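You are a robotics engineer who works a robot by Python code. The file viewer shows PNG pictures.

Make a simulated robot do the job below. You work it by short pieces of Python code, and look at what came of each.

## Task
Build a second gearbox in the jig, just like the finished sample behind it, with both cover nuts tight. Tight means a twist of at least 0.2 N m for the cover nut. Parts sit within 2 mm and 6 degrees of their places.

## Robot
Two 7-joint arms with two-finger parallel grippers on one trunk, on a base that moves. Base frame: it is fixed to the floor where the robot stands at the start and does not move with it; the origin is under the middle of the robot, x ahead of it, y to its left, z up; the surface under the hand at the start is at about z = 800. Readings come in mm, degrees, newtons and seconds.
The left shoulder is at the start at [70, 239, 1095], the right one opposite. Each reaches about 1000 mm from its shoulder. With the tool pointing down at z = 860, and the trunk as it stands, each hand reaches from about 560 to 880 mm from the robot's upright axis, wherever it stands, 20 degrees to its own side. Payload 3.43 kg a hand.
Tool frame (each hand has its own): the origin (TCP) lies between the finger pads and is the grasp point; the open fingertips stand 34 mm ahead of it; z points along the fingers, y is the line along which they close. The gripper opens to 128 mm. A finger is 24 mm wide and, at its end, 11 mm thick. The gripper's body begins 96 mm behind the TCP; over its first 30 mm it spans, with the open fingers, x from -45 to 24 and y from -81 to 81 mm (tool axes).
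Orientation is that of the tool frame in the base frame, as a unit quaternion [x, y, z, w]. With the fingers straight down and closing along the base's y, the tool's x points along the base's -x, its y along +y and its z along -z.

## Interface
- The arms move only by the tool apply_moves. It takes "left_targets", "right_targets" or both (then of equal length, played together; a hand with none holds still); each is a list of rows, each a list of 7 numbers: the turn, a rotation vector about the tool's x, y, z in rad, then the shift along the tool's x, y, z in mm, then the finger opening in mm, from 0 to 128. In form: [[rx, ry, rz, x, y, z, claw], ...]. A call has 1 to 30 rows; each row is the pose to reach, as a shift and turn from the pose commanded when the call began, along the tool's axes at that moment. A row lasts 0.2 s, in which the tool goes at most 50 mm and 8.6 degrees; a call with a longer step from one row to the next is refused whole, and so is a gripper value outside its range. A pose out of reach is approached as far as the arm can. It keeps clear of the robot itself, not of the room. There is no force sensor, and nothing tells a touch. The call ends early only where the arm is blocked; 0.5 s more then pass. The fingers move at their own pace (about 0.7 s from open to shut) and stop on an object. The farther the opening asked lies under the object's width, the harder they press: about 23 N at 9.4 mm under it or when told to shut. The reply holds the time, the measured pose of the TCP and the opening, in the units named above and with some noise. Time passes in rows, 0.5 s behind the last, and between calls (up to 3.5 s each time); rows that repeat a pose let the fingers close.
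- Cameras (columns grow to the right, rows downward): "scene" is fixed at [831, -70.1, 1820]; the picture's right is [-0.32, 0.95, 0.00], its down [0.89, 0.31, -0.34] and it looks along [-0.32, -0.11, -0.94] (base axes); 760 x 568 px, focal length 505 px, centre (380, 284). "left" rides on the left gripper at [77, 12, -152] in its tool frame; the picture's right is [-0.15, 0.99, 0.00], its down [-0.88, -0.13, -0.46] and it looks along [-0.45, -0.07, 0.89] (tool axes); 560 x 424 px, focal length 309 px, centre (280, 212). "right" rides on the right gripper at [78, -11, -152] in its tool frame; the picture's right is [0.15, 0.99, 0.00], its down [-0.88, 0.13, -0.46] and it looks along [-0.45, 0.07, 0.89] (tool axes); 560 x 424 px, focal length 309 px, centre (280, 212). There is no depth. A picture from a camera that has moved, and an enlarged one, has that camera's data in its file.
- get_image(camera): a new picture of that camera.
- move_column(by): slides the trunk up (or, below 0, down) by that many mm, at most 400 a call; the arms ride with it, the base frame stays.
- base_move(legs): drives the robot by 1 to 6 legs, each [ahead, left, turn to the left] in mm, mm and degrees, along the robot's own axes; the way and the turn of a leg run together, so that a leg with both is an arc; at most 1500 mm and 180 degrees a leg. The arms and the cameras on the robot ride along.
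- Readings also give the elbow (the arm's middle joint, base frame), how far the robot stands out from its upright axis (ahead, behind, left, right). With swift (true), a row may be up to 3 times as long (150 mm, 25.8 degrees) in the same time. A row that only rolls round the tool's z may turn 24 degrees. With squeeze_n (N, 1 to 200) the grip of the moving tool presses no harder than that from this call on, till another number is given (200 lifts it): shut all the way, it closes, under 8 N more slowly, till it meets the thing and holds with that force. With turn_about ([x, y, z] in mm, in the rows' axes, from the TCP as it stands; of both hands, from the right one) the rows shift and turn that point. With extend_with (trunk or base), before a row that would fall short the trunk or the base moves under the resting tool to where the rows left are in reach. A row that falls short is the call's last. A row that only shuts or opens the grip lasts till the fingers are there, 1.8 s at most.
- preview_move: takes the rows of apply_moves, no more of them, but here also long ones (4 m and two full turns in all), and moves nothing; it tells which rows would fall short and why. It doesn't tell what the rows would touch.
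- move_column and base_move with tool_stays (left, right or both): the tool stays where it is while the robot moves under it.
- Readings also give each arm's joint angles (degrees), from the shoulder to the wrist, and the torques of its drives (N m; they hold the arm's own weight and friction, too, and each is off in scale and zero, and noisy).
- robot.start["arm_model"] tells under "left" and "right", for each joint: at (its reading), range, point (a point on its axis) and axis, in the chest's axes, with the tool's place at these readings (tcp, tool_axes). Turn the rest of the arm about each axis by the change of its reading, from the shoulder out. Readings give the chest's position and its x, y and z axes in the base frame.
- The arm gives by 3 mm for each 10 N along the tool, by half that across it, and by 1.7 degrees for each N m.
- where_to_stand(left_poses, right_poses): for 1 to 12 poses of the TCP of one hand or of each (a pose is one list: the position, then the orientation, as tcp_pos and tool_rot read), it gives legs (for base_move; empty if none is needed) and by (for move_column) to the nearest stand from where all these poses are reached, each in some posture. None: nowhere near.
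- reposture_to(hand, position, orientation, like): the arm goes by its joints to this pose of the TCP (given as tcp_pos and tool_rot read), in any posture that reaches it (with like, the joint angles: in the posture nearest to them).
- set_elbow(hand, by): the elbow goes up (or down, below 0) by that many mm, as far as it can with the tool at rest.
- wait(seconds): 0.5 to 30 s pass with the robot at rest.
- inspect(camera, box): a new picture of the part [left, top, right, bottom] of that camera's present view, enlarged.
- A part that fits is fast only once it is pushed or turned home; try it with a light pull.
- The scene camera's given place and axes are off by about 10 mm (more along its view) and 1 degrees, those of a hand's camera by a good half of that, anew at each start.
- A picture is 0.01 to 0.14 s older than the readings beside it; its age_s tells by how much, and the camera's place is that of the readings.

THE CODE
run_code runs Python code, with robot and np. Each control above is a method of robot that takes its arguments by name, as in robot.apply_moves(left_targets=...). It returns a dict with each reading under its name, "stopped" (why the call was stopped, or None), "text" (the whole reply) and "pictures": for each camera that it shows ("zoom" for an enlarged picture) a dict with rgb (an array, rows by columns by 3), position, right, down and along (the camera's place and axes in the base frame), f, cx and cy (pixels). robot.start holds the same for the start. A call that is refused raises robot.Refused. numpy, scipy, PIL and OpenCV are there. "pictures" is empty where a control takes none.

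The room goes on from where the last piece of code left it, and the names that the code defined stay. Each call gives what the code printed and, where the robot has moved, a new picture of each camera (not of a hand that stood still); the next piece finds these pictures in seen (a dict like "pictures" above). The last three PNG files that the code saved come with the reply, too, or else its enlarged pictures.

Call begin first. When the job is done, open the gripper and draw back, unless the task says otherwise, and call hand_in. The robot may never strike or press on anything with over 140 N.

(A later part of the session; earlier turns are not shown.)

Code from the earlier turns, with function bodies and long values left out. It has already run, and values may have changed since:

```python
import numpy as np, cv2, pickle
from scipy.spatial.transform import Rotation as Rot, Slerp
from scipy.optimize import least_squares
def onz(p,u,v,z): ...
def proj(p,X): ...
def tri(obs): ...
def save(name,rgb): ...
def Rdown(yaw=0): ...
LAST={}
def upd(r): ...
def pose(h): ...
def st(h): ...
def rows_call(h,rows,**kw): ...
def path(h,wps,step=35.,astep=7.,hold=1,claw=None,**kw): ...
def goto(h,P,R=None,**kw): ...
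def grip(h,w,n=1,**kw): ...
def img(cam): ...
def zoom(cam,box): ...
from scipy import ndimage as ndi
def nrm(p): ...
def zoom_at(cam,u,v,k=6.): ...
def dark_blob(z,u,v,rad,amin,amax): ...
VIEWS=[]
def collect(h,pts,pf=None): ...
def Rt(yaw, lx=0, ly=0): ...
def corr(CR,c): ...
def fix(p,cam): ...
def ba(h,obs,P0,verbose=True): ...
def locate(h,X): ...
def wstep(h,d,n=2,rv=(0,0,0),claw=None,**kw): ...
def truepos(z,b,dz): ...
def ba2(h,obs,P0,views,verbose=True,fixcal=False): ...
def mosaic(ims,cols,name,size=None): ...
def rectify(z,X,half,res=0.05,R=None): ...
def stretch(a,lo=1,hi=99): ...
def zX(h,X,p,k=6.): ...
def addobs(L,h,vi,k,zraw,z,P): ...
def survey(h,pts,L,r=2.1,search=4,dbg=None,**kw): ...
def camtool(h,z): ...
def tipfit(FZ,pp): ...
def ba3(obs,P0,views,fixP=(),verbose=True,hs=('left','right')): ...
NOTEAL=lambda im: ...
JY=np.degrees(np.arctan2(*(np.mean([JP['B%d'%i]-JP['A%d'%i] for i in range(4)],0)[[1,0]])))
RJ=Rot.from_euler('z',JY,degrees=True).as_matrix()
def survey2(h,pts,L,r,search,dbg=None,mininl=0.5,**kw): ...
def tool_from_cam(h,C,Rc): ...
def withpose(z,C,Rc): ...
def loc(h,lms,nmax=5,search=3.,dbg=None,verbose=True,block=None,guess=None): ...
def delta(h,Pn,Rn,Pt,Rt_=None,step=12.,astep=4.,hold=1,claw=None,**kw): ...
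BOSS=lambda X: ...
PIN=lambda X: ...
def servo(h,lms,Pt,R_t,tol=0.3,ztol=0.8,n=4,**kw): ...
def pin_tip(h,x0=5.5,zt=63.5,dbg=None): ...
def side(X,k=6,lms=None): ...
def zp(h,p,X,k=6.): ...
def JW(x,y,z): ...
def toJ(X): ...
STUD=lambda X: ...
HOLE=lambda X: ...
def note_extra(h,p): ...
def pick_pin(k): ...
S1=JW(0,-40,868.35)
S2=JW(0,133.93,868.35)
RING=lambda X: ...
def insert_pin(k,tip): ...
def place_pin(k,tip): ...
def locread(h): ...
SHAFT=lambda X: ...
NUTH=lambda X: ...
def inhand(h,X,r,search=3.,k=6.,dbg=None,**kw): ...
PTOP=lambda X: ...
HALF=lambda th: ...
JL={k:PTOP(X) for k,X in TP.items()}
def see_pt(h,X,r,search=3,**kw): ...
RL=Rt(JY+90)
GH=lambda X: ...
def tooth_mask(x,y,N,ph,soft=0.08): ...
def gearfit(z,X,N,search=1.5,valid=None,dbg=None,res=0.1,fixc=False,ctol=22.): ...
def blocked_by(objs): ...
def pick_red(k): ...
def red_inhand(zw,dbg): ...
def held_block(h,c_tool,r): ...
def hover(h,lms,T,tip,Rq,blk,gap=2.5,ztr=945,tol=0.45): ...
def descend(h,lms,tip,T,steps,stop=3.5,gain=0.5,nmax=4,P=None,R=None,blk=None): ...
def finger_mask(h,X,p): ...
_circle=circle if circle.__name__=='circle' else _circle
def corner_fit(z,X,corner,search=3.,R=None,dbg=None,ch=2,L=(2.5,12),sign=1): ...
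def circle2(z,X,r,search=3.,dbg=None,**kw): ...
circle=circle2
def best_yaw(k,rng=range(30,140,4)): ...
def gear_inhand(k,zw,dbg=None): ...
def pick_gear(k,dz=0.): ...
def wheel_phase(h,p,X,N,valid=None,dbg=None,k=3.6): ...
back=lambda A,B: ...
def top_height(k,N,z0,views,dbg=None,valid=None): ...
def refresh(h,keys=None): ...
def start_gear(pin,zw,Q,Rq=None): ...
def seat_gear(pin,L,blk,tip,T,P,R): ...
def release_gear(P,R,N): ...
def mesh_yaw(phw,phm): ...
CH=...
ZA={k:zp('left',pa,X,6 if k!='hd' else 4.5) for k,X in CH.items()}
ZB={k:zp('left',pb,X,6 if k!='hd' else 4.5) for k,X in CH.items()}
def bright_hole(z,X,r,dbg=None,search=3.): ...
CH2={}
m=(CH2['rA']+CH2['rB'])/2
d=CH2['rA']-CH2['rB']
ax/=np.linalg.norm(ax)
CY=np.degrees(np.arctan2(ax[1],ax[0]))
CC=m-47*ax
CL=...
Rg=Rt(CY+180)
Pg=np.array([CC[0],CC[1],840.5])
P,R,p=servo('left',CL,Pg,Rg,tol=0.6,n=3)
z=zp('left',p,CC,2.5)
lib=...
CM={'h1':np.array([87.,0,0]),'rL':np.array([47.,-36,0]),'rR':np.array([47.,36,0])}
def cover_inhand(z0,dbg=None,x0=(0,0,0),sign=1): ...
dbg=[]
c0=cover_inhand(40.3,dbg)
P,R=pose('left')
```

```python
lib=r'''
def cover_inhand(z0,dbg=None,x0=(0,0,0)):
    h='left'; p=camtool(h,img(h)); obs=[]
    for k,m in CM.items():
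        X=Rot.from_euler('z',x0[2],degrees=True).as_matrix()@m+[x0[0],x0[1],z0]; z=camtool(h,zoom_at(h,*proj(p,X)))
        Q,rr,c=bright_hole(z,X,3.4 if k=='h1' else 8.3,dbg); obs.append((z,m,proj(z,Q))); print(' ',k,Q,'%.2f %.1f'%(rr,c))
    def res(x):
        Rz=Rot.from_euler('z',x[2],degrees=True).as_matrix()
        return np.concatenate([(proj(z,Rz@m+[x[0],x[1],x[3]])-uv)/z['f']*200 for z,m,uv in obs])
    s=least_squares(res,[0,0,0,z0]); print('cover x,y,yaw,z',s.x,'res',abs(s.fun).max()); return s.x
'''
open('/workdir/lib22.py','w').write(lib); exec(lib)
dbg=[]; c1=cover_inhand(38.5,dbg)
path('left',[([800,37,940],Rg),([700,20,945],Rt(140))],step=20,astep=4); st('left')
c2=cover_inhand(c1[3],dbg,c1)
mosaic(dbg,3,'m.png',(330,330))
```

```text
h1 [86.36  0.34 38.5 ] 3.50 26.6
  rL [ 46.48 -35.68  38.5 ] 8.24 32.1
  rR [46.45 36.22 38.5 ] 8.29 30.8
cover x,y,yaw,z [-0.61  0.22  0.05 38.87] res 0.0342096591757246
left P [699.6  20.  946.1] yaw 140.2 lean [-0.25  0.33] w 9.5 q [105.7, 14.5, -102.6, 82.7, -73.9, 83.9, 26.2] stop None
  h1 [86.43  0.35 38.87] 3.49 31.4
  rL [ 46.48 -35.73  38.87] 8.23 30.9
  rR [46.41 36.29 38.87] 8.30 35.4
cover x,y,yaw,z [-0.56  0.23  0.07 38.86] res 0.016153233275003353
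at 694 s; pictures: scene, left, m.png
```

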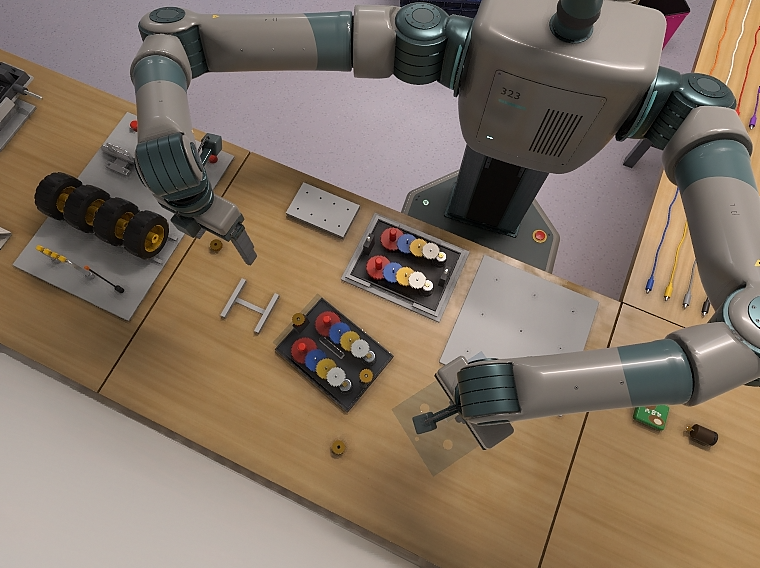

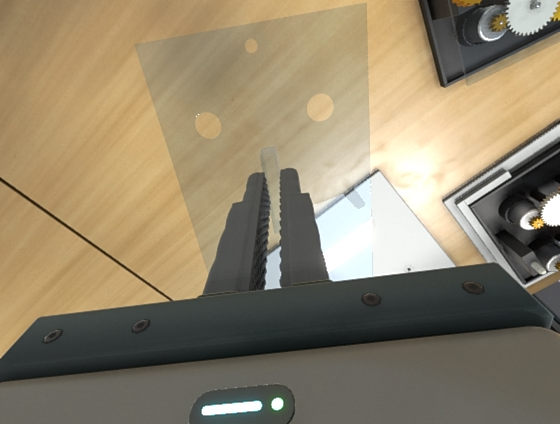

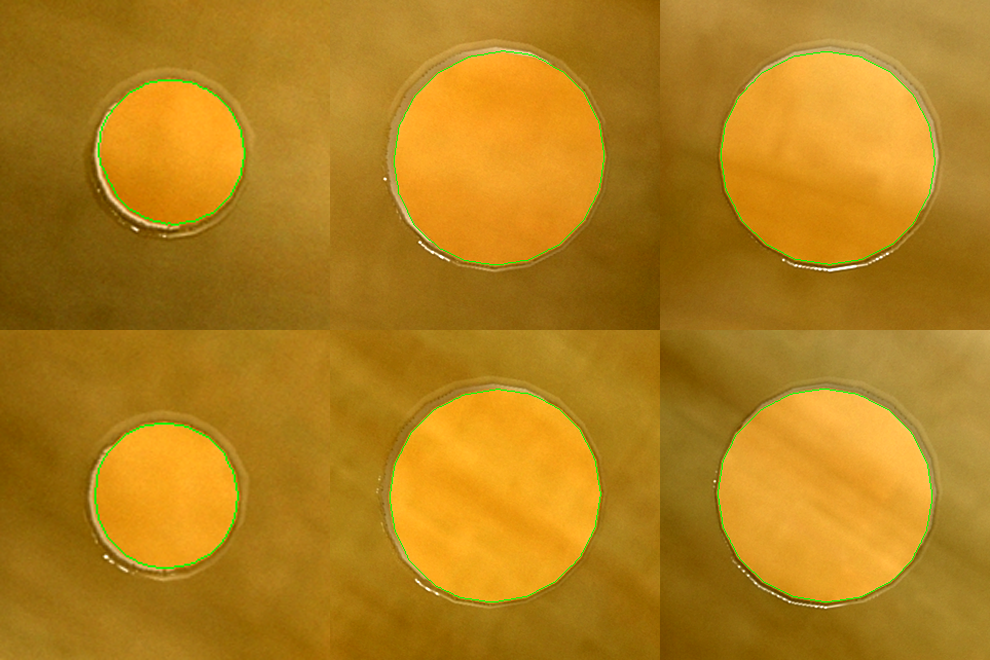

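```python
path('left',[([560,-20,945],Rt(110)),(JW(48,45,945),RL)],step=20,astep=4,hold=3); st('left')
P,R,p=locread('left'); dbg=[]; ob={}
for k,X in [('S1',S1),('S2',S2)]:
    z=zp('left',p,X); print(k,finger_mask('left',X,p))
    Q,rr,sc,inl=circle(z,X,2.0,3,sign=0,tol=.3,dbg=dbg); print(k,toJ(Q),rr,sc,inl); ob[k]=(z,proj(z,Q))
for k in ['A1','B1','MA','MB']:
    X,r_,kw=JL[k]; z=zp('left',p,X); Q,rr,sc,inl=circle(z,X,r_,3,dbg=dbg,**kw); print(k,finger_mask('left',X,p),Q-X,rr,sc,inl); ob[k]=(z,proj(z,Q))
mosaic(dbg,6,'m.png',(220,220))
```

```text
left P [ 472.5 -166.5  943.3] yaw 83.9 lean [-0.02 -0.32] w 9.5 q [106.9, -5.0, -94.1, 102.2, -75.0, 80.9, 9.5] stop None
S1 True
S1 [ -0.38 -40.   868.35] 1.9992362000530812 0.8952277886583431 1.0
S2 True
S2 [ -0.34 133.61 868.35] 1.9812885780416205 0.5321002783784793 0.875
A1 True [-0.17 -0.17  0.  ] 1.994040488518127 0.32173615604931005 0.85
B1 True [-0.37 -0.28  0.  ] 2.006012294691957 0.4781746254356456 0.7916666666666666
MA True [-0.15 -0.48  0.  ] 0.8745473550775054 0.6709033874613456 1.0
MB False [-2.1 -0.8  0. ] 1.08176998178846 0.26573688871896617 0.5916666666666667
at 698 s; pictures: scene, left, m.png
```

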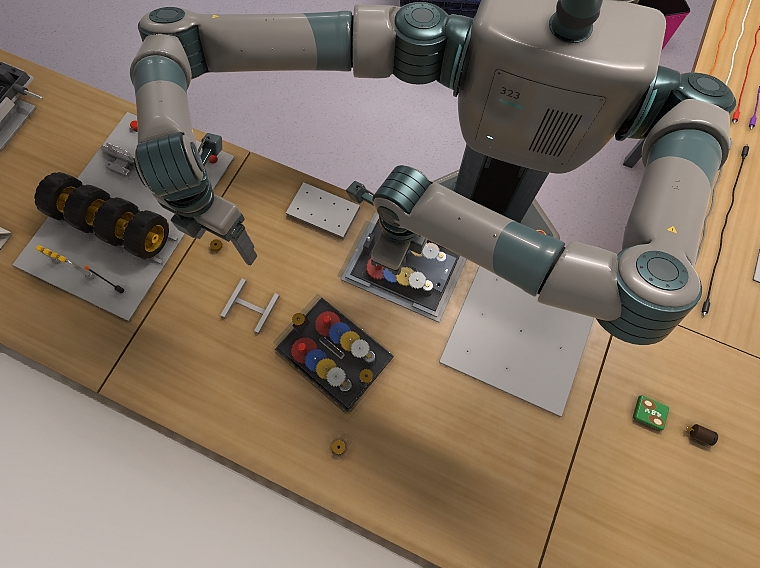

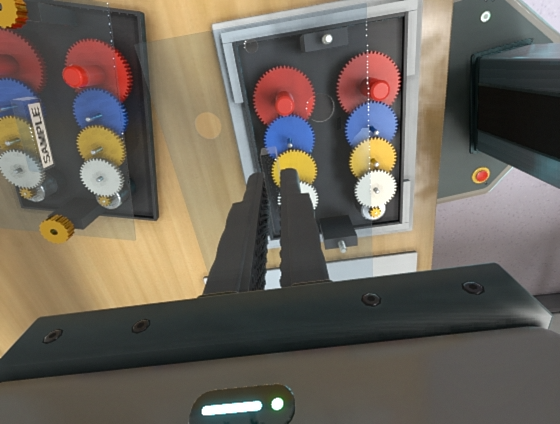

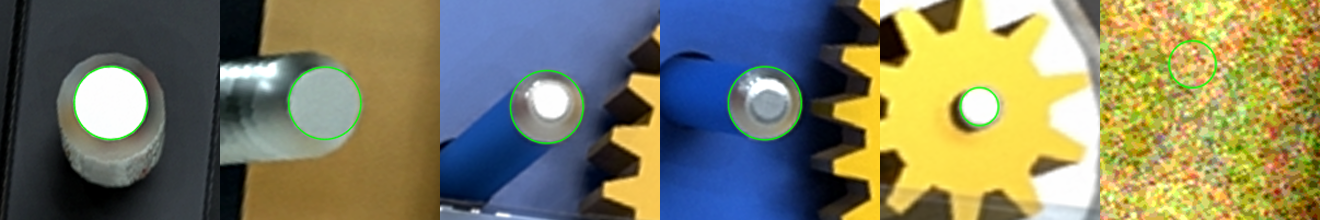

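```python
CLm={'S1':STUD(S1),'A1':(JL['A1'][0]+[0.2,-0.04,0],)+JL['A1'][1:],'B1':(JL['B1'][0]+[0,-0.15,0],)+JL['B1'][1:],'MA':JL['MA'],'MB':JL['MB']}
tip=np.array([-0.58,0.22,40.4]); T=JW(0,46.97,868.35); RC=Rt(JY+90+0.06)
P,R,p,e=hover('left',CLm,T,tip,RC,None,gap=2.5,ztr=940,tol=0.4)
def holes_err(P,R):
    Rz=Rot.from_euler('z',0.06,degrees=True).as_matrix()
    return [P+R@(tip+Rz@[s*87,0,0])-X for s,X in ((1,S1),(-1,S2))]
print(holes_err(P,R))
z=zp('left',p,S1); S=img('scene'); z2=zoom_at('scene',441,285,8)
mosaic([z['rgb'],z2['rgb']],2,'m.png',(560,424))
```

```text
loc left P [ 425.36 -156.88  924.8 ] yaw 83.44 lean [-0.08  0.33] d [ 0.31 -0.34  0.75] maxres 0.09 S1,B1,A1
hover [-0.12 -0.37  2.05] [ 0.1   0.05 -0.16]
[array([ 0.11, -0.42,  2.19]), array([-0.35, -0.3 ,  1.91])]
at 701 s; pictures: scene, left, m.png
```

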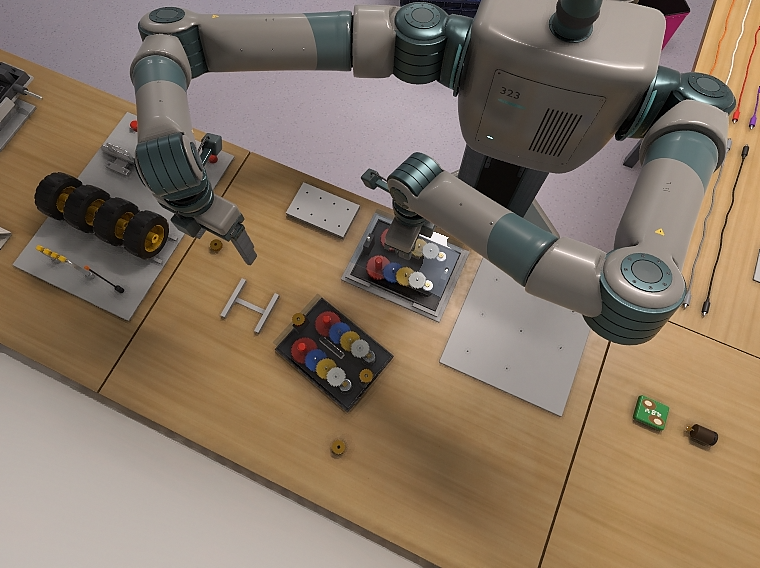

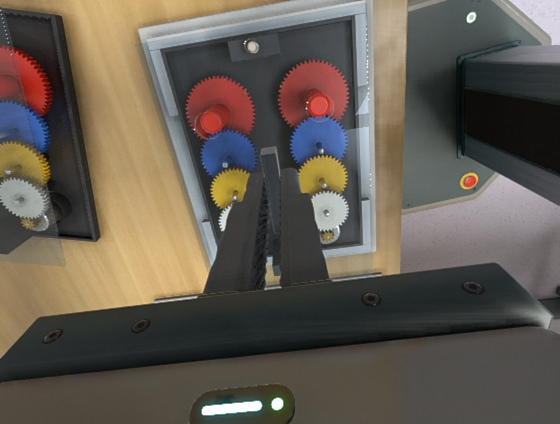

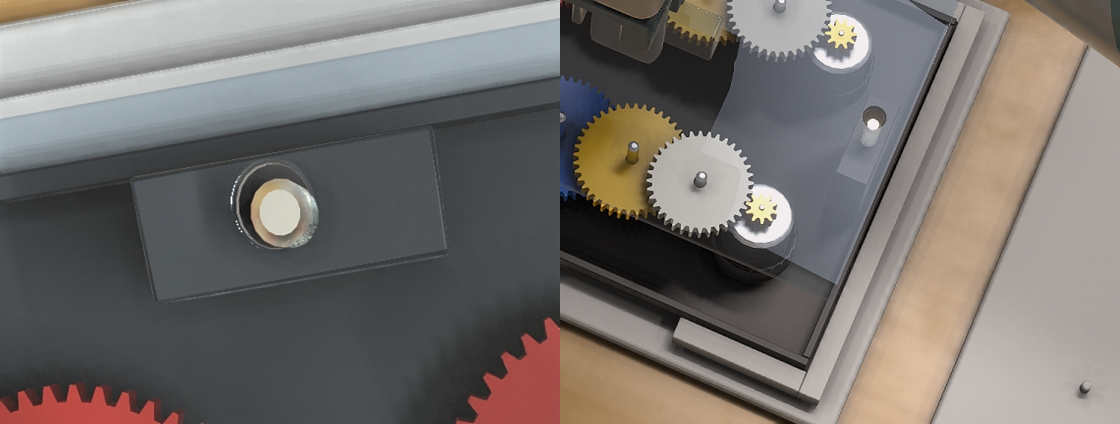

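```python
P,R,p,lag=descend('left',CLm,tip,T,[-2.5,-2,-2,-2,-2],stop=2.2,P=P,R=R,gain=0.6)
print(holes_err(P,R))
z=zp('left',p,S1); z2=zoom_at('scene',441,285,8); z3=zp('left',p,JW(0,0,860),2.4)
mosaic([z['rgb'],z2['rgb'],z3['rgb']],3,'m.png',(500,380))
```

```text
cmd -2.5 lag 0.69 tip [ 0.33 -0.58  0.23] z 868.58 lean [ 0.11 -0.15] [22.98, 2.26, 10.15, -4.74]
cmd -4.5 lag 1.29 tip [-0.46 -0.09 -1.16] z 867.19 lean [ 0.08 -0.1 ] [23.86, 3.28, 10.34, -4.46]
cmd -6.5 lag 0.93 tip [ 0.35  0.18 -3.52] z 864.83 lean [-0.01 -0.08] [23.31, 1.78, 10.57, -4.85]
cmd -8.5 lag 0.76 tip [ 0.15 -0.32 -5.69] z 862.66 lean [ 0.05 -0.15] [22.93, 2.76, 10.48, -4.7]
cmd -10.5 lag 0.80 tip [-0.66  0.18 -7.65] z 860.70 lean [ 0.12 -0.1 ] [22.55, 2.85, 10.34, -4.71]
[array([-0.49,  0.14, -7.52]), array([-0.82,  0.24, -7.78])]
at 705 s; pictures: scene, left, m.png
```

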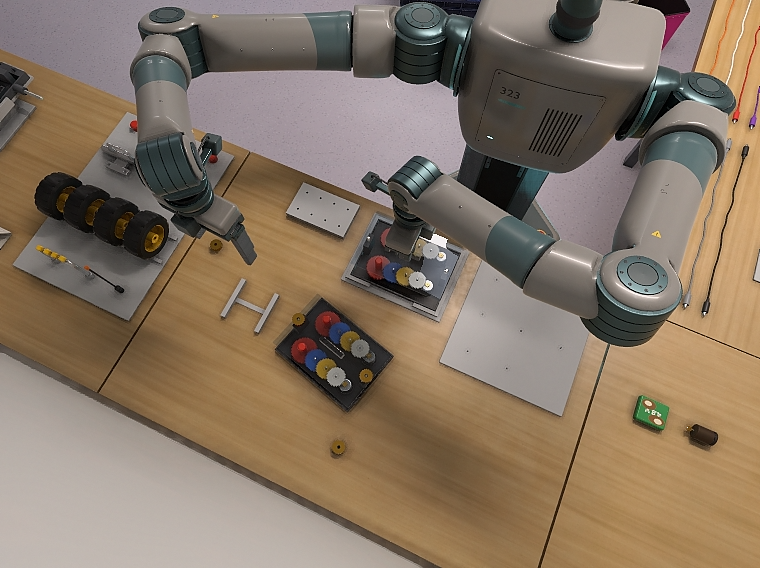

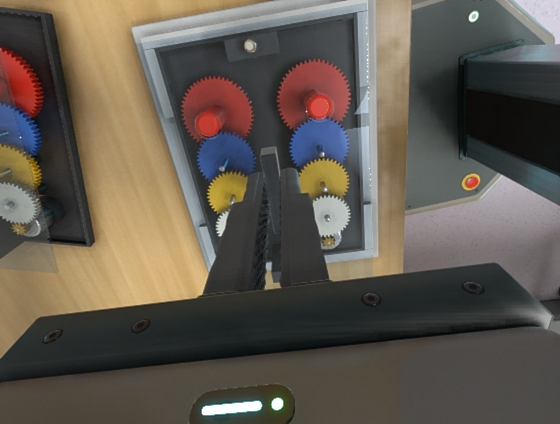

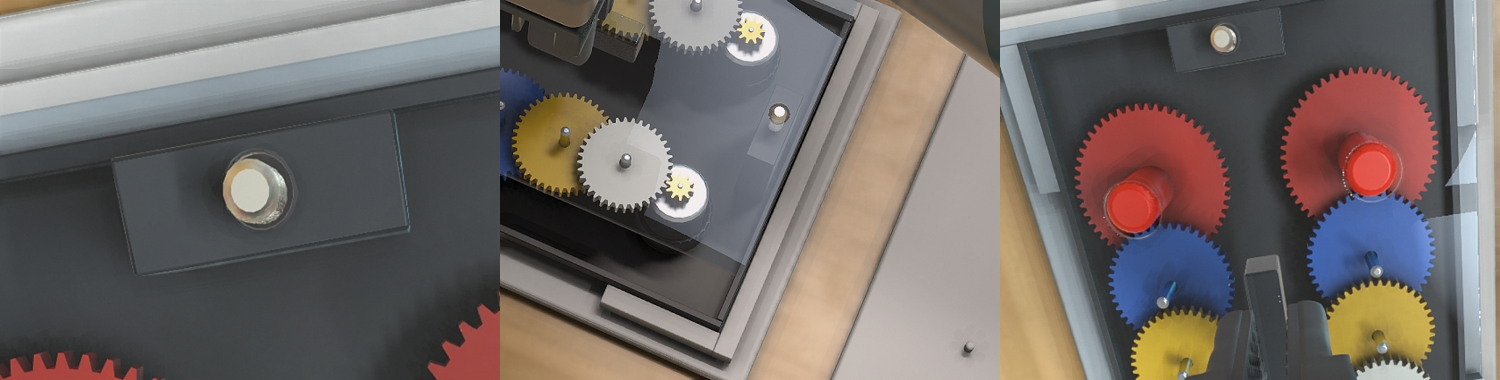

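```python
P,R,p,lag=descend('left',CLm,tip,T,[-2,-2,-1.5,-1.5,-1.5,-1.5,-1.5],stop=2.5,P=P,R=R,gain=0.5)
print(holes_err(P,R))
z=zp('left',p,S1); z2=zoom_at('scene',441,285,8); z3=zp('left',p,JW(0,0,860),2.4)
mosaic([z['rgb'],z2['rgb'],z3['rgb']],3,'m.png',(500,380))
```

```text
cmd -2.0 lag -0.57 tip [ -0.07   0.23 -10.22] z 858.13 lean [ 0.06 -0.08] [22.97, 1.98, 10.37, -3.72]
cmd -4.0 lag 0.14 tip [  0.31  -0.07 -11.51] z 856.84 lean [ 0.07 -0.21] [23.35, 2.55, 10.53, -3.42]
cmd -5.5 lag 0.43 tip [ -0.13  -0.48 -12.72] z 855.63 lean [-0.   -0.17] [23.58, 2.02, 10.35, -4.52]
cmd -7.0 lag 0.07 tip [  0.09   0.45 -14.58] z 853.77 lean [-0.01 -0.12] [22.26, 2.74, 9.87, -5.0]
cmd -8.5 lag 1.59 tip [  0.26   0.45 -14.56] z 853.79 lean [-0.01 -0.13] [21.8, 1.5, 9.48, -4.37]
cmd -10.0 lag 3.08 tip [  0.27   0.44 -14.57] z 853.78 lean [ 0.04 -0.12] [19.49, 0.46, 7.7, -3.76]
[array([  0.54,   0.38, -14.39]), array([ -0.  ,   0.51, -14.75])]
at 709 s; pictures: scene, left, m.png
```

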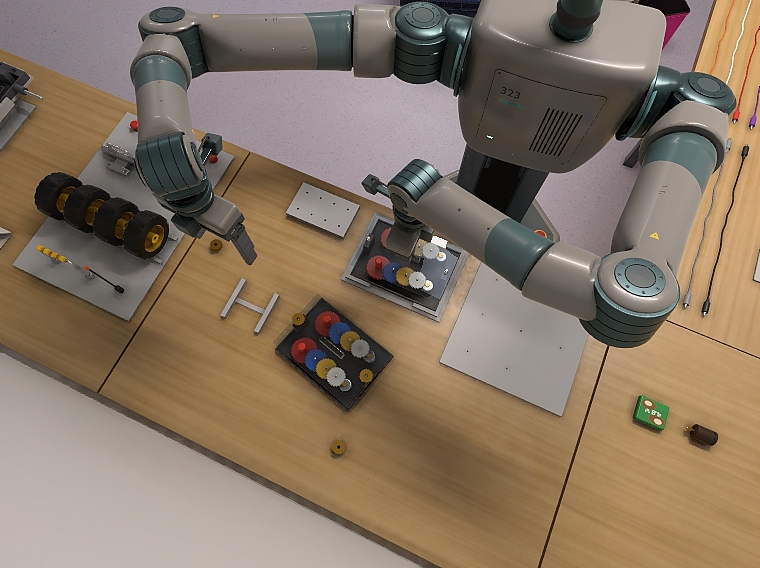

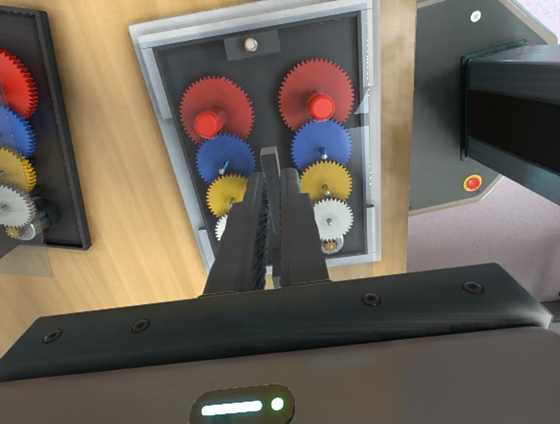

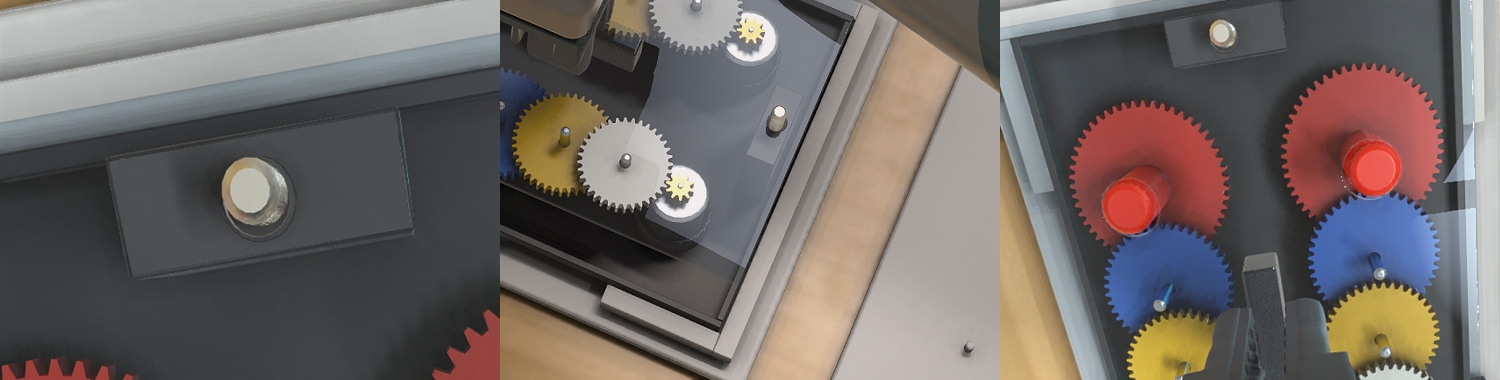

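```python
delta('left',P,R,P+[0,0,2.5],step=2); grip('left',28,2); delta('left',P,R,P+[0,0,50],step=10)
path('left',[([470,-100,980],RL),([560,150,1000],Rt(40))],claw=60); st('left')
path('right',[([680,-230,1000],Rt(-10)),([690,-220,945],Rt(-10))],claw=128,hold=2); st('right')
P,R,pa=locread('right')
```

```text
left P [ 559.9  151.  1001.3] yaw 40.0 lean [ 0.44 -0.21] w 60.5 q [105.5, 38.4, -87.4, 117.5, -74.2, 94.7, -59.7] stop None
right P [ 691.4 -219.7  943.9] yaw -9.9 lean [ 0.33 -0.14] w 128.1 q [94.7, 38.1, -84.8, 94.6, -86.1, 97.6, -113.4] stop None
at 718 s; pictures: scene, right, left
```

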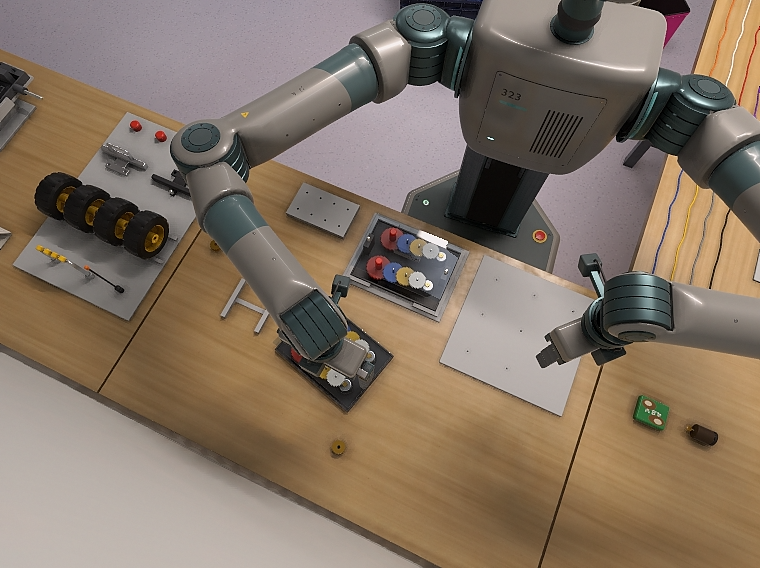

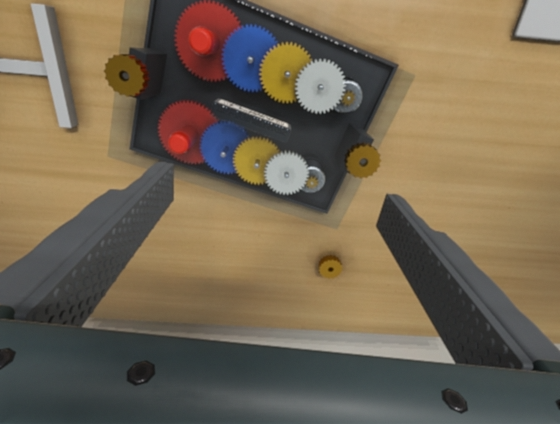

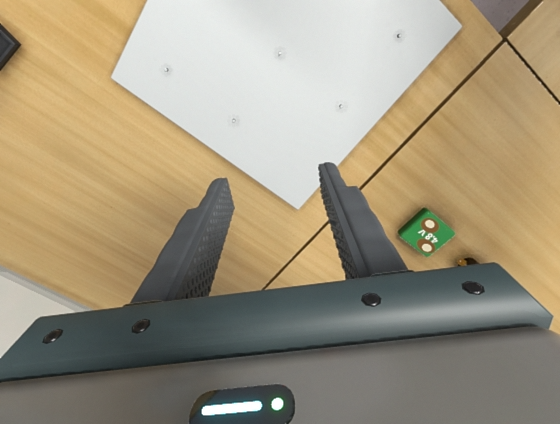

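```python
SP={'n1':onz(pa,124,75,865),'n2':onz(pa,363,162,865),'bA':onz(pa,249,60,846),'bB':onz(pa,222.5,153,846),'wA':onz(pa,320.5,88,846),'wB':onz(pa,286.5,175,846),'nut':onz(pa,331,269,813)}
print(SP); SO=[]; dbg=[]
def surv_sample():
    h='right'; praw=img(h); p=fix(praw,h); vi=len(VIEWS); VIEWS.append((praw,pose(h))); out=[]
    for k,X in SP.items():
        if not finger_mask(h,X,p): continue
        zr=zoom_at(h,*proj(p,X)); z=fix(zr,h); _,r_,kw=NUTH(X) if k[0]=='n' else PTOP(X)
        if k[0]=='w': kw=dict(sign=1,tol=0.3)
        Q,rr,sc,inl=circle(z,X,r_,3.5,dbg=dbg,**kw); out.append('%s r%.2f i%.2f'%(k,rr,inl))
        if inl>0.6 and abs(rr-r_)<0.15: addobs(SO,h,vi,k,zr,z,Q)
    print(out)
surv_sample()
for Pq,Rq in [([680,-215,945],Rt(-70)),([660,-215,945],Rt(-170))]:
    goto('right',Pq,Rq,hold=2); surv_sample()
cnt={k:sum(o[2]==k for o in SO) for k in SP}; print(cnt)
_,_,PP,s=ba3([o for o in SO if cnt[o[2]]>1],SP,VIEWS,hs=()); print(PP, np.linalg.norm(PP['n1']-PP['n2']))
mosaic(dbg,7,'m.png',(170,170))
```

```text
{'n1': array([ 622.57, -319.02,  865.  ]), 'n2': array([ 686.17, -157.47,  865.  ]), 'bA': array([ 616.26, -238.58,  846.  ]), 'bB': array([ 681.68, -264.37,  846.  ]), 'wA': array([ 635.83, -188.23,  846.  ]), 'wB': array([ 701.62, -214.01,  846.  ]), 'nut': array([ 823.9 , -166.67,  813.  ])}
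['n1 r3.37 i1.00', 'n2 r3.37 i1.00', 'bA r2.01 i0.86', 'bB r2.02 i0.86', 'wA r1.96 i0.53', 'wB r2.06 i0.51', 'nut r3.34 i1.00']
['n1 r3.36 i0.93', 'n2 r3.36 i0.78', 'bA r2.01 i0.83', 'bB r2.02 i0.81', 'wA r2.15 i0.47', 'wB r1.90 i0.32', 'nut r3.37 i1.00']
['n2 r3.37 i0.99', 'bA r1.98 i0.68', 'bB r2.03 i0.83', 'wA r1.97 i0.74', 'wB r1.94 i0.56']
{'n1': 2, 'n2': 3, 'bA': 3, 'bB': 3, 'wA': 1, 'wB': 0, 'nut': 2}
calL [  3.53   2.71 -10.44   0.17  -0.12   0.39] sd [0. 0. 0. 0. 0. 0.]
calR [-1.19 -4.14  9.82  0.49  0.36  0.31] sd [0. 0. 0. 0. 0. 0.]
img rms mm 0.006 max 0.01 prior rms [0.53 0.29 0.17 0.17 0.11 0.3 ]
{'bA': array([ 615.88, -237.82,  847.82]), 'bB': array([ 682.34, -263.81,  847.87]), 'n1': array([ 622.78, -318.23,  867.42]), 'n2': array([ 685.55, -157.62,  867.63]), 'nut': array([ 821.38, -167.7 ,  817.18])} 172.436376535283
at 724 s; pictures: scene, right, m.png
```

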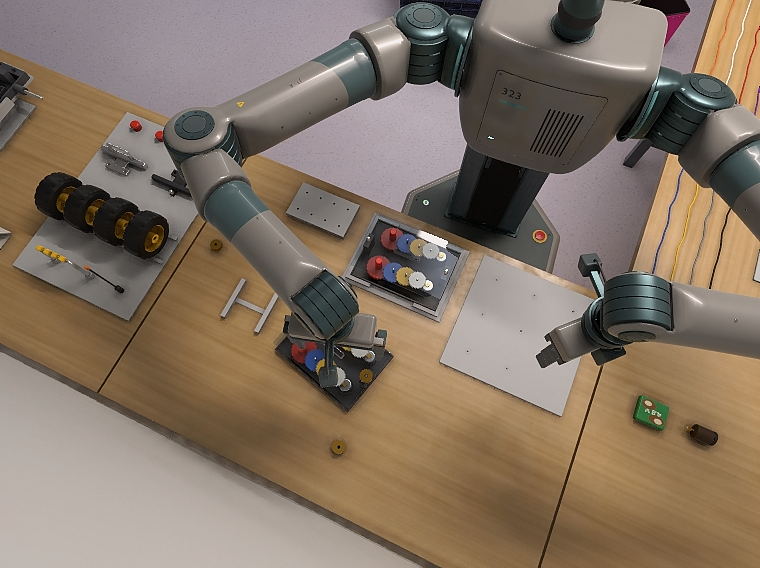

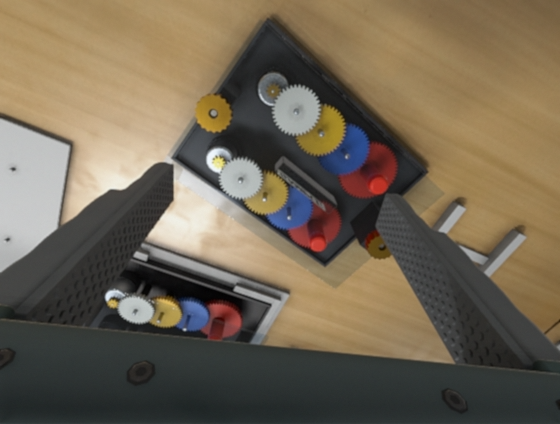

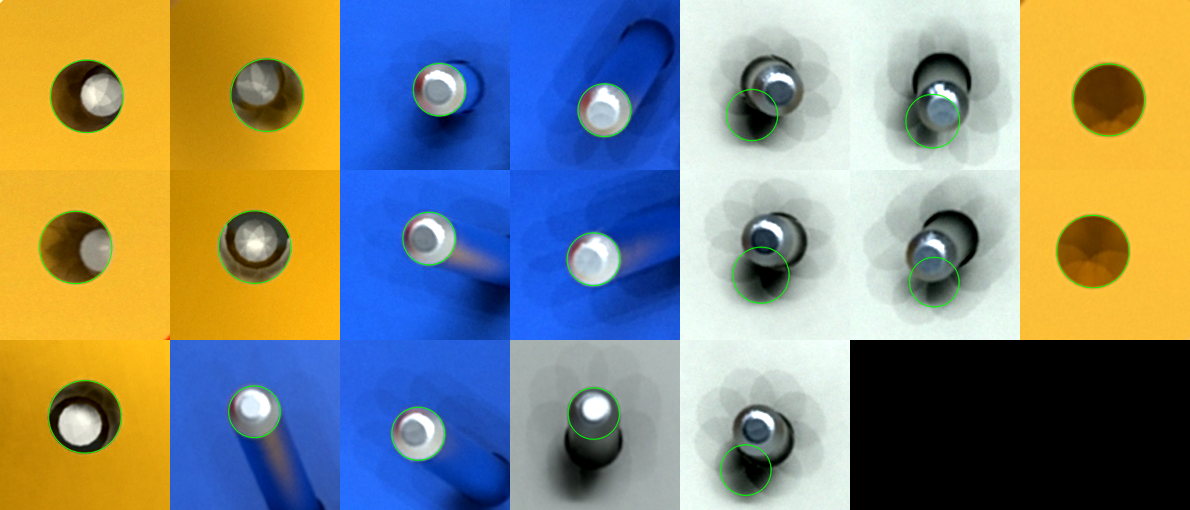

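```python
lib=r'''
def pick_nut(X,yaw):
    h='right'; Rg=Rt(yaw); X=np.array([X[0],X[1],814.9]); Pn=pose(h)[0]
    path(h,[([Pn[0],Pn[1],max(Pn[2],945)],None),([X[0],X[1],945],Rg),([X[0],X[1],865],Rg)],claw=40,step=30)
    for i in range(5):
        P,R,p,Q,inl,z=see_pt(h,X,3.36,4,sign=1,ch=1,tol=0.5); e=np.r_[Q[:2],838.3]-P; print(P,Q,inl,e); assert inl>0.7
        if i>0 and np.linalg.norm(e[:2])<0.5 and abs(e[2])<1.0 or i==4: break
        delta(h,P,R,P+e*(1 if i==0 else 0.8),Rg,step=8)
    zs=[P[2]]; grip(h,0,2); zs.append(locread(h)[0][2]); print('width',LAST['right_gripper_width'],zs)
    zn=np.mean(zs)-814.9
    delta(h,P,R,P+[0,0,25],step=7)
    dbg=[]; Q,rr,sc,inl,z=inhand(h,[0,0,zn],3.36,sign=1,ch=1,tol=.5,dbg=dbg); print('nut in hand',Q,rr,inl)
    return Q,z
'''
open('/workdir/lib23.py','w').write(lib); exec(lib)
NQ,z=pick_nut([822.5,-167.3],-20); save('m.png',z['rgb']); st('right')
```

```text
[ 824.61 -166.03  864.92] [ 821.83 -166.54  814.9 ] 1.0 [ -2.79  -0.51 -26.62]
[ 821.88 -166.55  839.41] [ 822.17 -166.76  814.9 ] 1.0 [ 0.29 -0.21 -1.11]
[ 820.53 -168.19  838.43] [ 821.84 -167.36  814.9 ] 1.0 [ 1.31  0.84 -0.13]
[ 822.66 -167.81  837.41] [ 822.24 -166.96  814.9 ] 1.0 [-0.43  0.85  0.89]
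[ 822.13 -166.56  838.38] [ 822.32 -166.99  814.9 ] 1.0 [ 0.2  -0.43 -0.08]
width 24.0 [np.float64(838.3780433516413), np.float64(838.2399116639277)]
nut in hand [-0.02 -0.37 23.41] 3.3691492237277236 1.0
right P [ 822.  -166.   863.4] yaw -19.8 lean [-0.15 -0.21] w 24.0 q [88.6, 19.1, -87.3, 58.2, -92.5, 91.3, -121.3] stop None
at 736 s; pictures: scene, right, m.png
```

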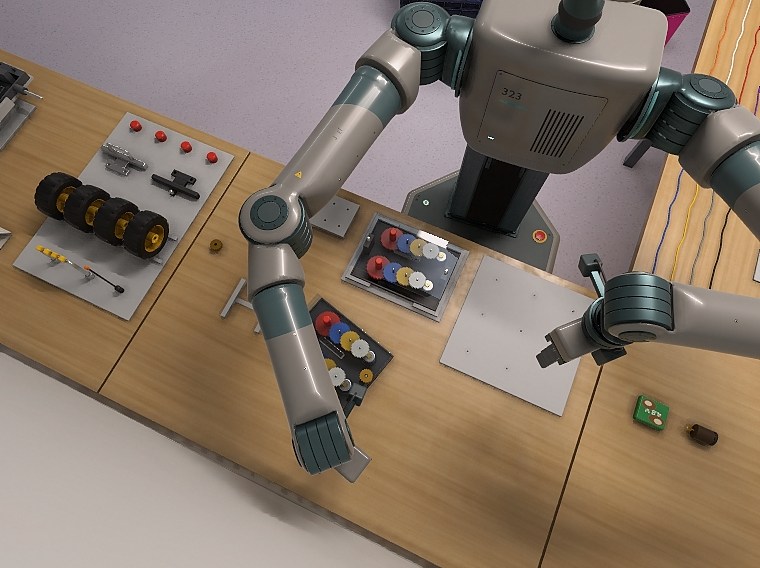

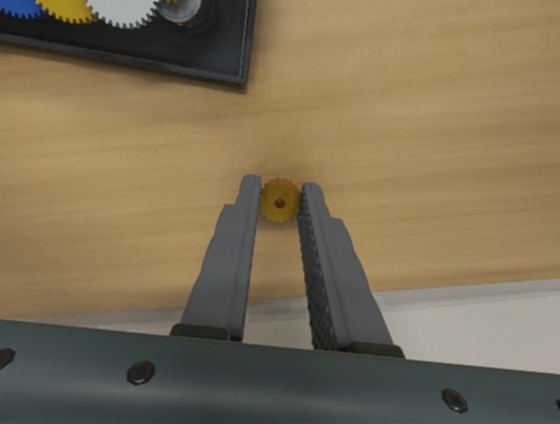

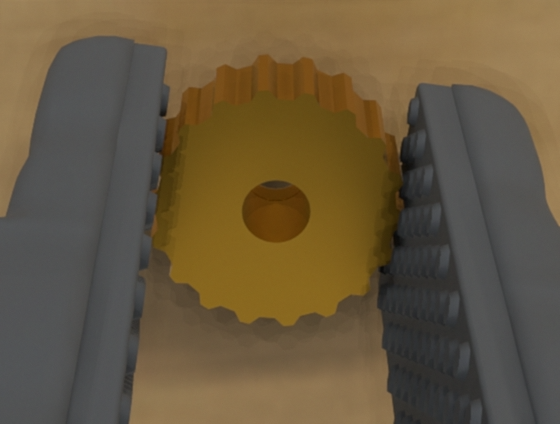

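```python
path('right',[([822,-166,960],None),([660,-130,965],Rt(20))],step=30); st('right')
r=upd(robot.base_move(legs=[[-130,0,0]])); print(r['stopped'],r['robot x, y, heading'])
Rl=Rot.from_euler('x',-40,degrees=True).as_matrix()@Rdown(0)
path('left',[([490,170,1000],Rt(0)),([490,150,960],Rl)],claw=128); st('left')
goto('right',[S2[0],S2[1],945],Rt(55),step=25,hold=2); st('right')
NL={k:v for k,v in CLm.items()}; NL['S2']=STUD(S2)
P,R,p=loc('right',NL,nmax=6,block=held_block('right',NQ,14))
Pl_,Rl_,pl=loc('left',NL,nmax=6)
z=zp('left',pl,S2+[0,0,5]); save('m.png',z['rgb'])
```

```text
right P [ 658.7 -127.   962.6] yaw 19.6 lean [-0.39 -0.42] w 24.0 q [95.6, 29.6, -83.0, 98.0, -83.8, 99.4, -130.7] stop None
None [-79.8, -1.9, -0.3]
left P [489.4 147.7 961.1] yaw -0.3 lean [ -0.29 -36.93] w 128.1 q [81.3, 52.2, -72.4, 109.9, -69.2, 68.3, -125.5] stop None
right P [432.4 -73.2 947.2] yaw 54.8 lean [-0.26  0.25] w 24.0 q [92.8, 26.9, -81.2, 114.4, -83.4, 97.9, -146.9] stop None
  loc right P [432.85 -72.34 946.58] yaw 54.96 lean [-0.35  0.1 ] d [-0.04  0.94 -0.72] maxres 0.01 B1,S2!,MA!,MB
  loc left P [490.31 147.47 960.15] yaw -0.37 lean [ -0.26 -36.94] d [1.12 0.17 0.  ] maxres 0.18 S1!,A1!,B1!,MA,MB,S2
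at 746 s; pictures: scene, right, left, m.png
```

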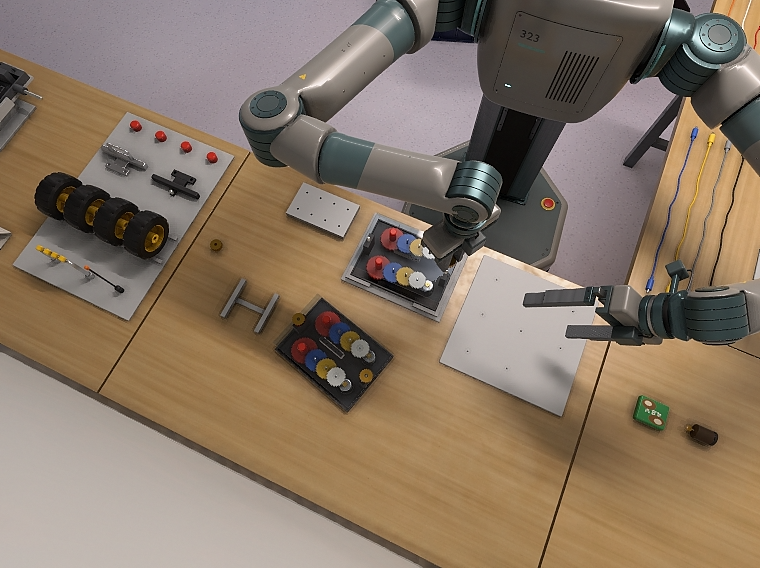

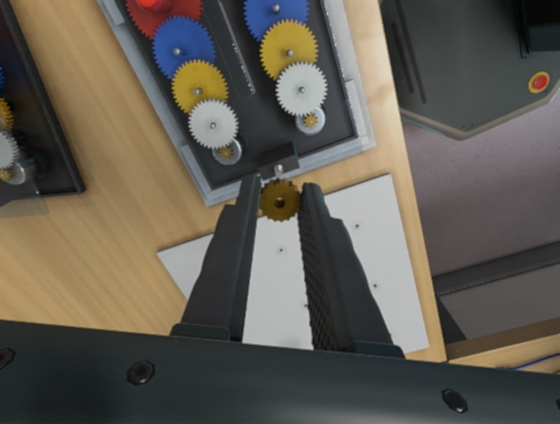

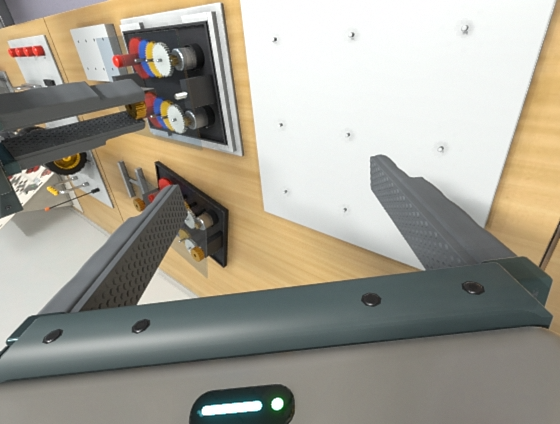

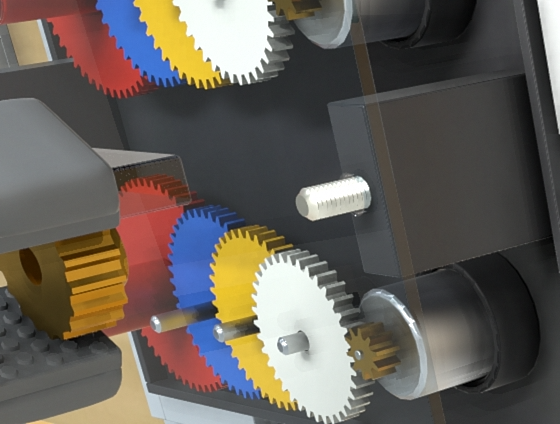

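```python
lib=r'''
def circle2(z,X,r,search=3.,dbg=None,**kw):
    if 'corner' in kw: return corner_fit(z,X,search=search,dbg=dbg,**kw)
    if 'gear' in kw:
        Q,ph,c=gearfit(z,X,kw['gear'],search=2.,dbg=dbg,valid=kw.get('valid'),res=0.12); return Q,0.,1-c,float(c<0.11)
    return _circle(z,X,r,search,dbg=dbg,**kw)
circle=circle2
GEAR=lambda X,N,valid=None:(X,0.,dict(gear=N,valid=valid))
'''
open('/workdir/lib24.py','w').write(lib); exec(lib)
dbg=[]
cand={'S2':STUD(S2),'A1':NL['A1'],'B1':NL['B1'],'MA':NL['MA'],'MB':NL['MB'],'WA':GEAR(JW(-36,87,846.4),36),'WB':GEAR(JW(36,87,846.4),36),'pC':(JW(-88.4,162,805),0.,dict(corner=(1,-1))),'pD':(JW(87.2,162,805),0.,dict(corner=(-1,-1)))}
ZC={}
for k,(X,r_,kw) in cand.items():
    z=zp('right',p,X); ZC[k]=z; Q,rr,sc,inl=circle(z,X,r_,3,dbg=dbg,**kw); print(k,finger_mask('right',X,p),Q-X,'%.2f %.2f %.2f'%(rr,sc,inl))
mosaic(dbg+[rectify(ZC[k],cand[k][0],12,0.1,RJ) for k in ('pC','pD')],5,'m.png',(260,260))
```

```text
S2 True [-0.95  2.74  0.  ] 2.02 0.27 0.42
A1 False [-0.24  0.03  0.  ] 1.97 0.48 0.78
B1 True [-0.02  0.    0.  ] 2.02 0.70 0.90
MA True [-0.16 -0.1   0.  ] 0.84 0.73 1.00
MB True [0.01 0.01 0.  ] 1.00 0.97 1.00
WA True [-0.18 -0.6   0.  ] 0.00 0.96 1.00
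WB True [-0.55 -0.45  0.  ] 0.00 0.96 1.00
pC True [0.65 0.01 0.  ] 0.00 7.44 1.00
pD True [0.61 0.16 0.  ] 0.00 12.74 1.00
at 746 s; pictures: m.png
```

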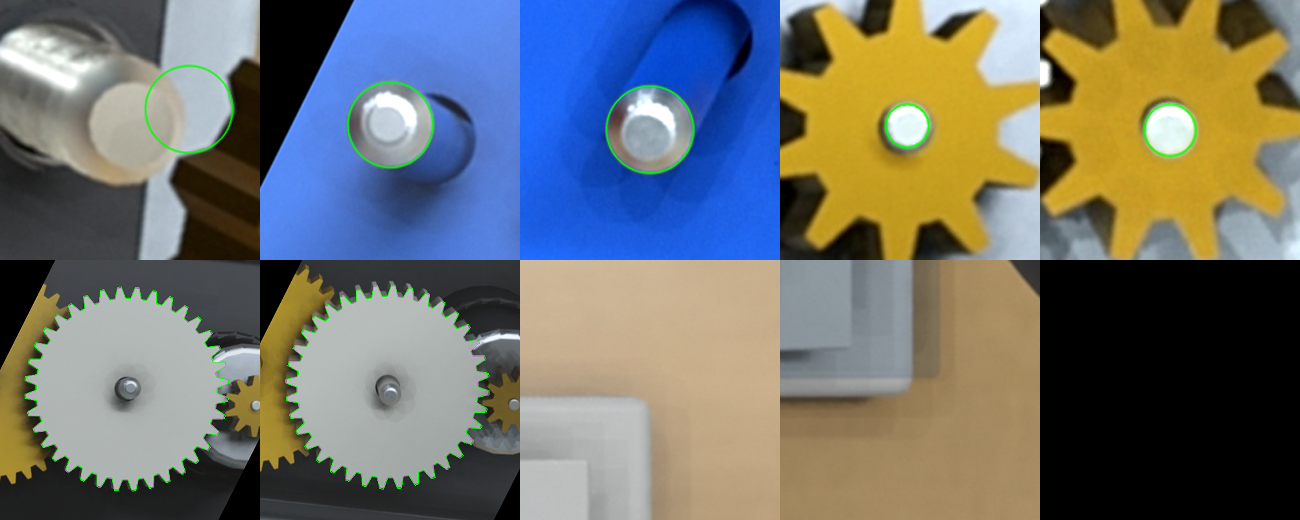

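```python
NL2={}
for k,(X,r_,kw) in cand.items():
    if k=='S2': continue
    Q,rr,sc,inl=circle(ZC[k],X,r_,3,**kw); NL2[k]=(Q,0.93 if k in('MA','MB') else r_,kw)
PC={k:NL2.pop(k) for k in ('pC','pD')}
T=S2+[-0.1,0.18,0]; tip=np.array([NQ[0],NQ[1],NQ[2]+15.]); blk=held_block('right',NQ,14); RN=Rt(65)
P,R,p,e=hover('right',NL2,T,tip,RN,blk,gap=2.5,ztr=935,tol=0.4); st('right')
def sideview(X):
    return zp('left',pl,X)['rgb']
ims=[sideview(S2)]
P,R,p,lag=descend('right',NL2,tip,T,[-3,-1.5,-1.5,-1.5,-1.5,-1.5,-1.5,-1.5],stop=1.8,P=P,R=R,blk=blk)
ims.append(sideview(S2)); print(inhand('right',NQ,3.36,sign=1,ch=1,tol=.5)[:4])
mosaic(ims,2,'m.png')
```

```text
loc right P [434.41 -69.72 920.5 ] yaw 65.36 lean [-0.05 -0.3 ] d [0.23 0.83 0.15] maxres 0.02 B1,MA,MB,WA,WB
hover [ 0.15 -0.28  2.8 ] [-0.15  0.13  0.1 ]
right P [432.8 -71.6 909.2] yaw 64.7 lean [0.25 0.03] w 24.0 q [89.3, 27.0, -82.7, 115.4, -88.0, 96.4, -156.6] stop None
cmd -3.0 lag -0.56 tip [ 0.23  0.15 -0.76] z 867.59 lean [0.1  0.05] [17.84, 0.31, 11.72, 0.31]
cmd -4.5 lag -0.01 tip [-0.24 -0.59 -1.72] z 866.63 lean [0.12 0.08] [17.71, 1.66, 11.99, 0.64]
cmd -6.0 lag 0.41 tip [-0.2  -0.44 -2.79] z 865.56 lean [0.11 0.03] [17.88, 0.27, 11.58, 0.29]
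cmd -7.5 lag -0.05 tip [ 0.09 -0.57 -4.75] z 863.60 lean [0.1  0.02] [17.79, 1.56, 11.91, 0.4]
cmd -9.0 lag -0.15 tip [-0.52 -0.41 -6.35] z 862.00 lean [0.11 0.08] [17.61, 1.7, 11.97, 0.89]
cmd -10.5 lag 0.14 tip [-0.12 -0.38 -7.56] z 860.79 lean [0.12 0.02] [16.77, -0.06, 10.95, 0.58]
cmd -12.0 lag 1.64 tip [-0.11 -0.37 -7.57] z 860.78 lean [0.11 0.01] [16.24, -0.31, 10.06, 0.32]
cmd -13.5 lag 3.11 tip [-0.11 -0.37 -7.59] z 860.76 lean [0.12 0.01] [15.15, -0.13, 8.45, 0.31]
(array([-0.04, -0.36, 23.41]), np.float64(3.353987434756371), np.float64(0.9762748010553777), np.float64(1.0))
at 756 s; pictures: scene, right, m.png
```

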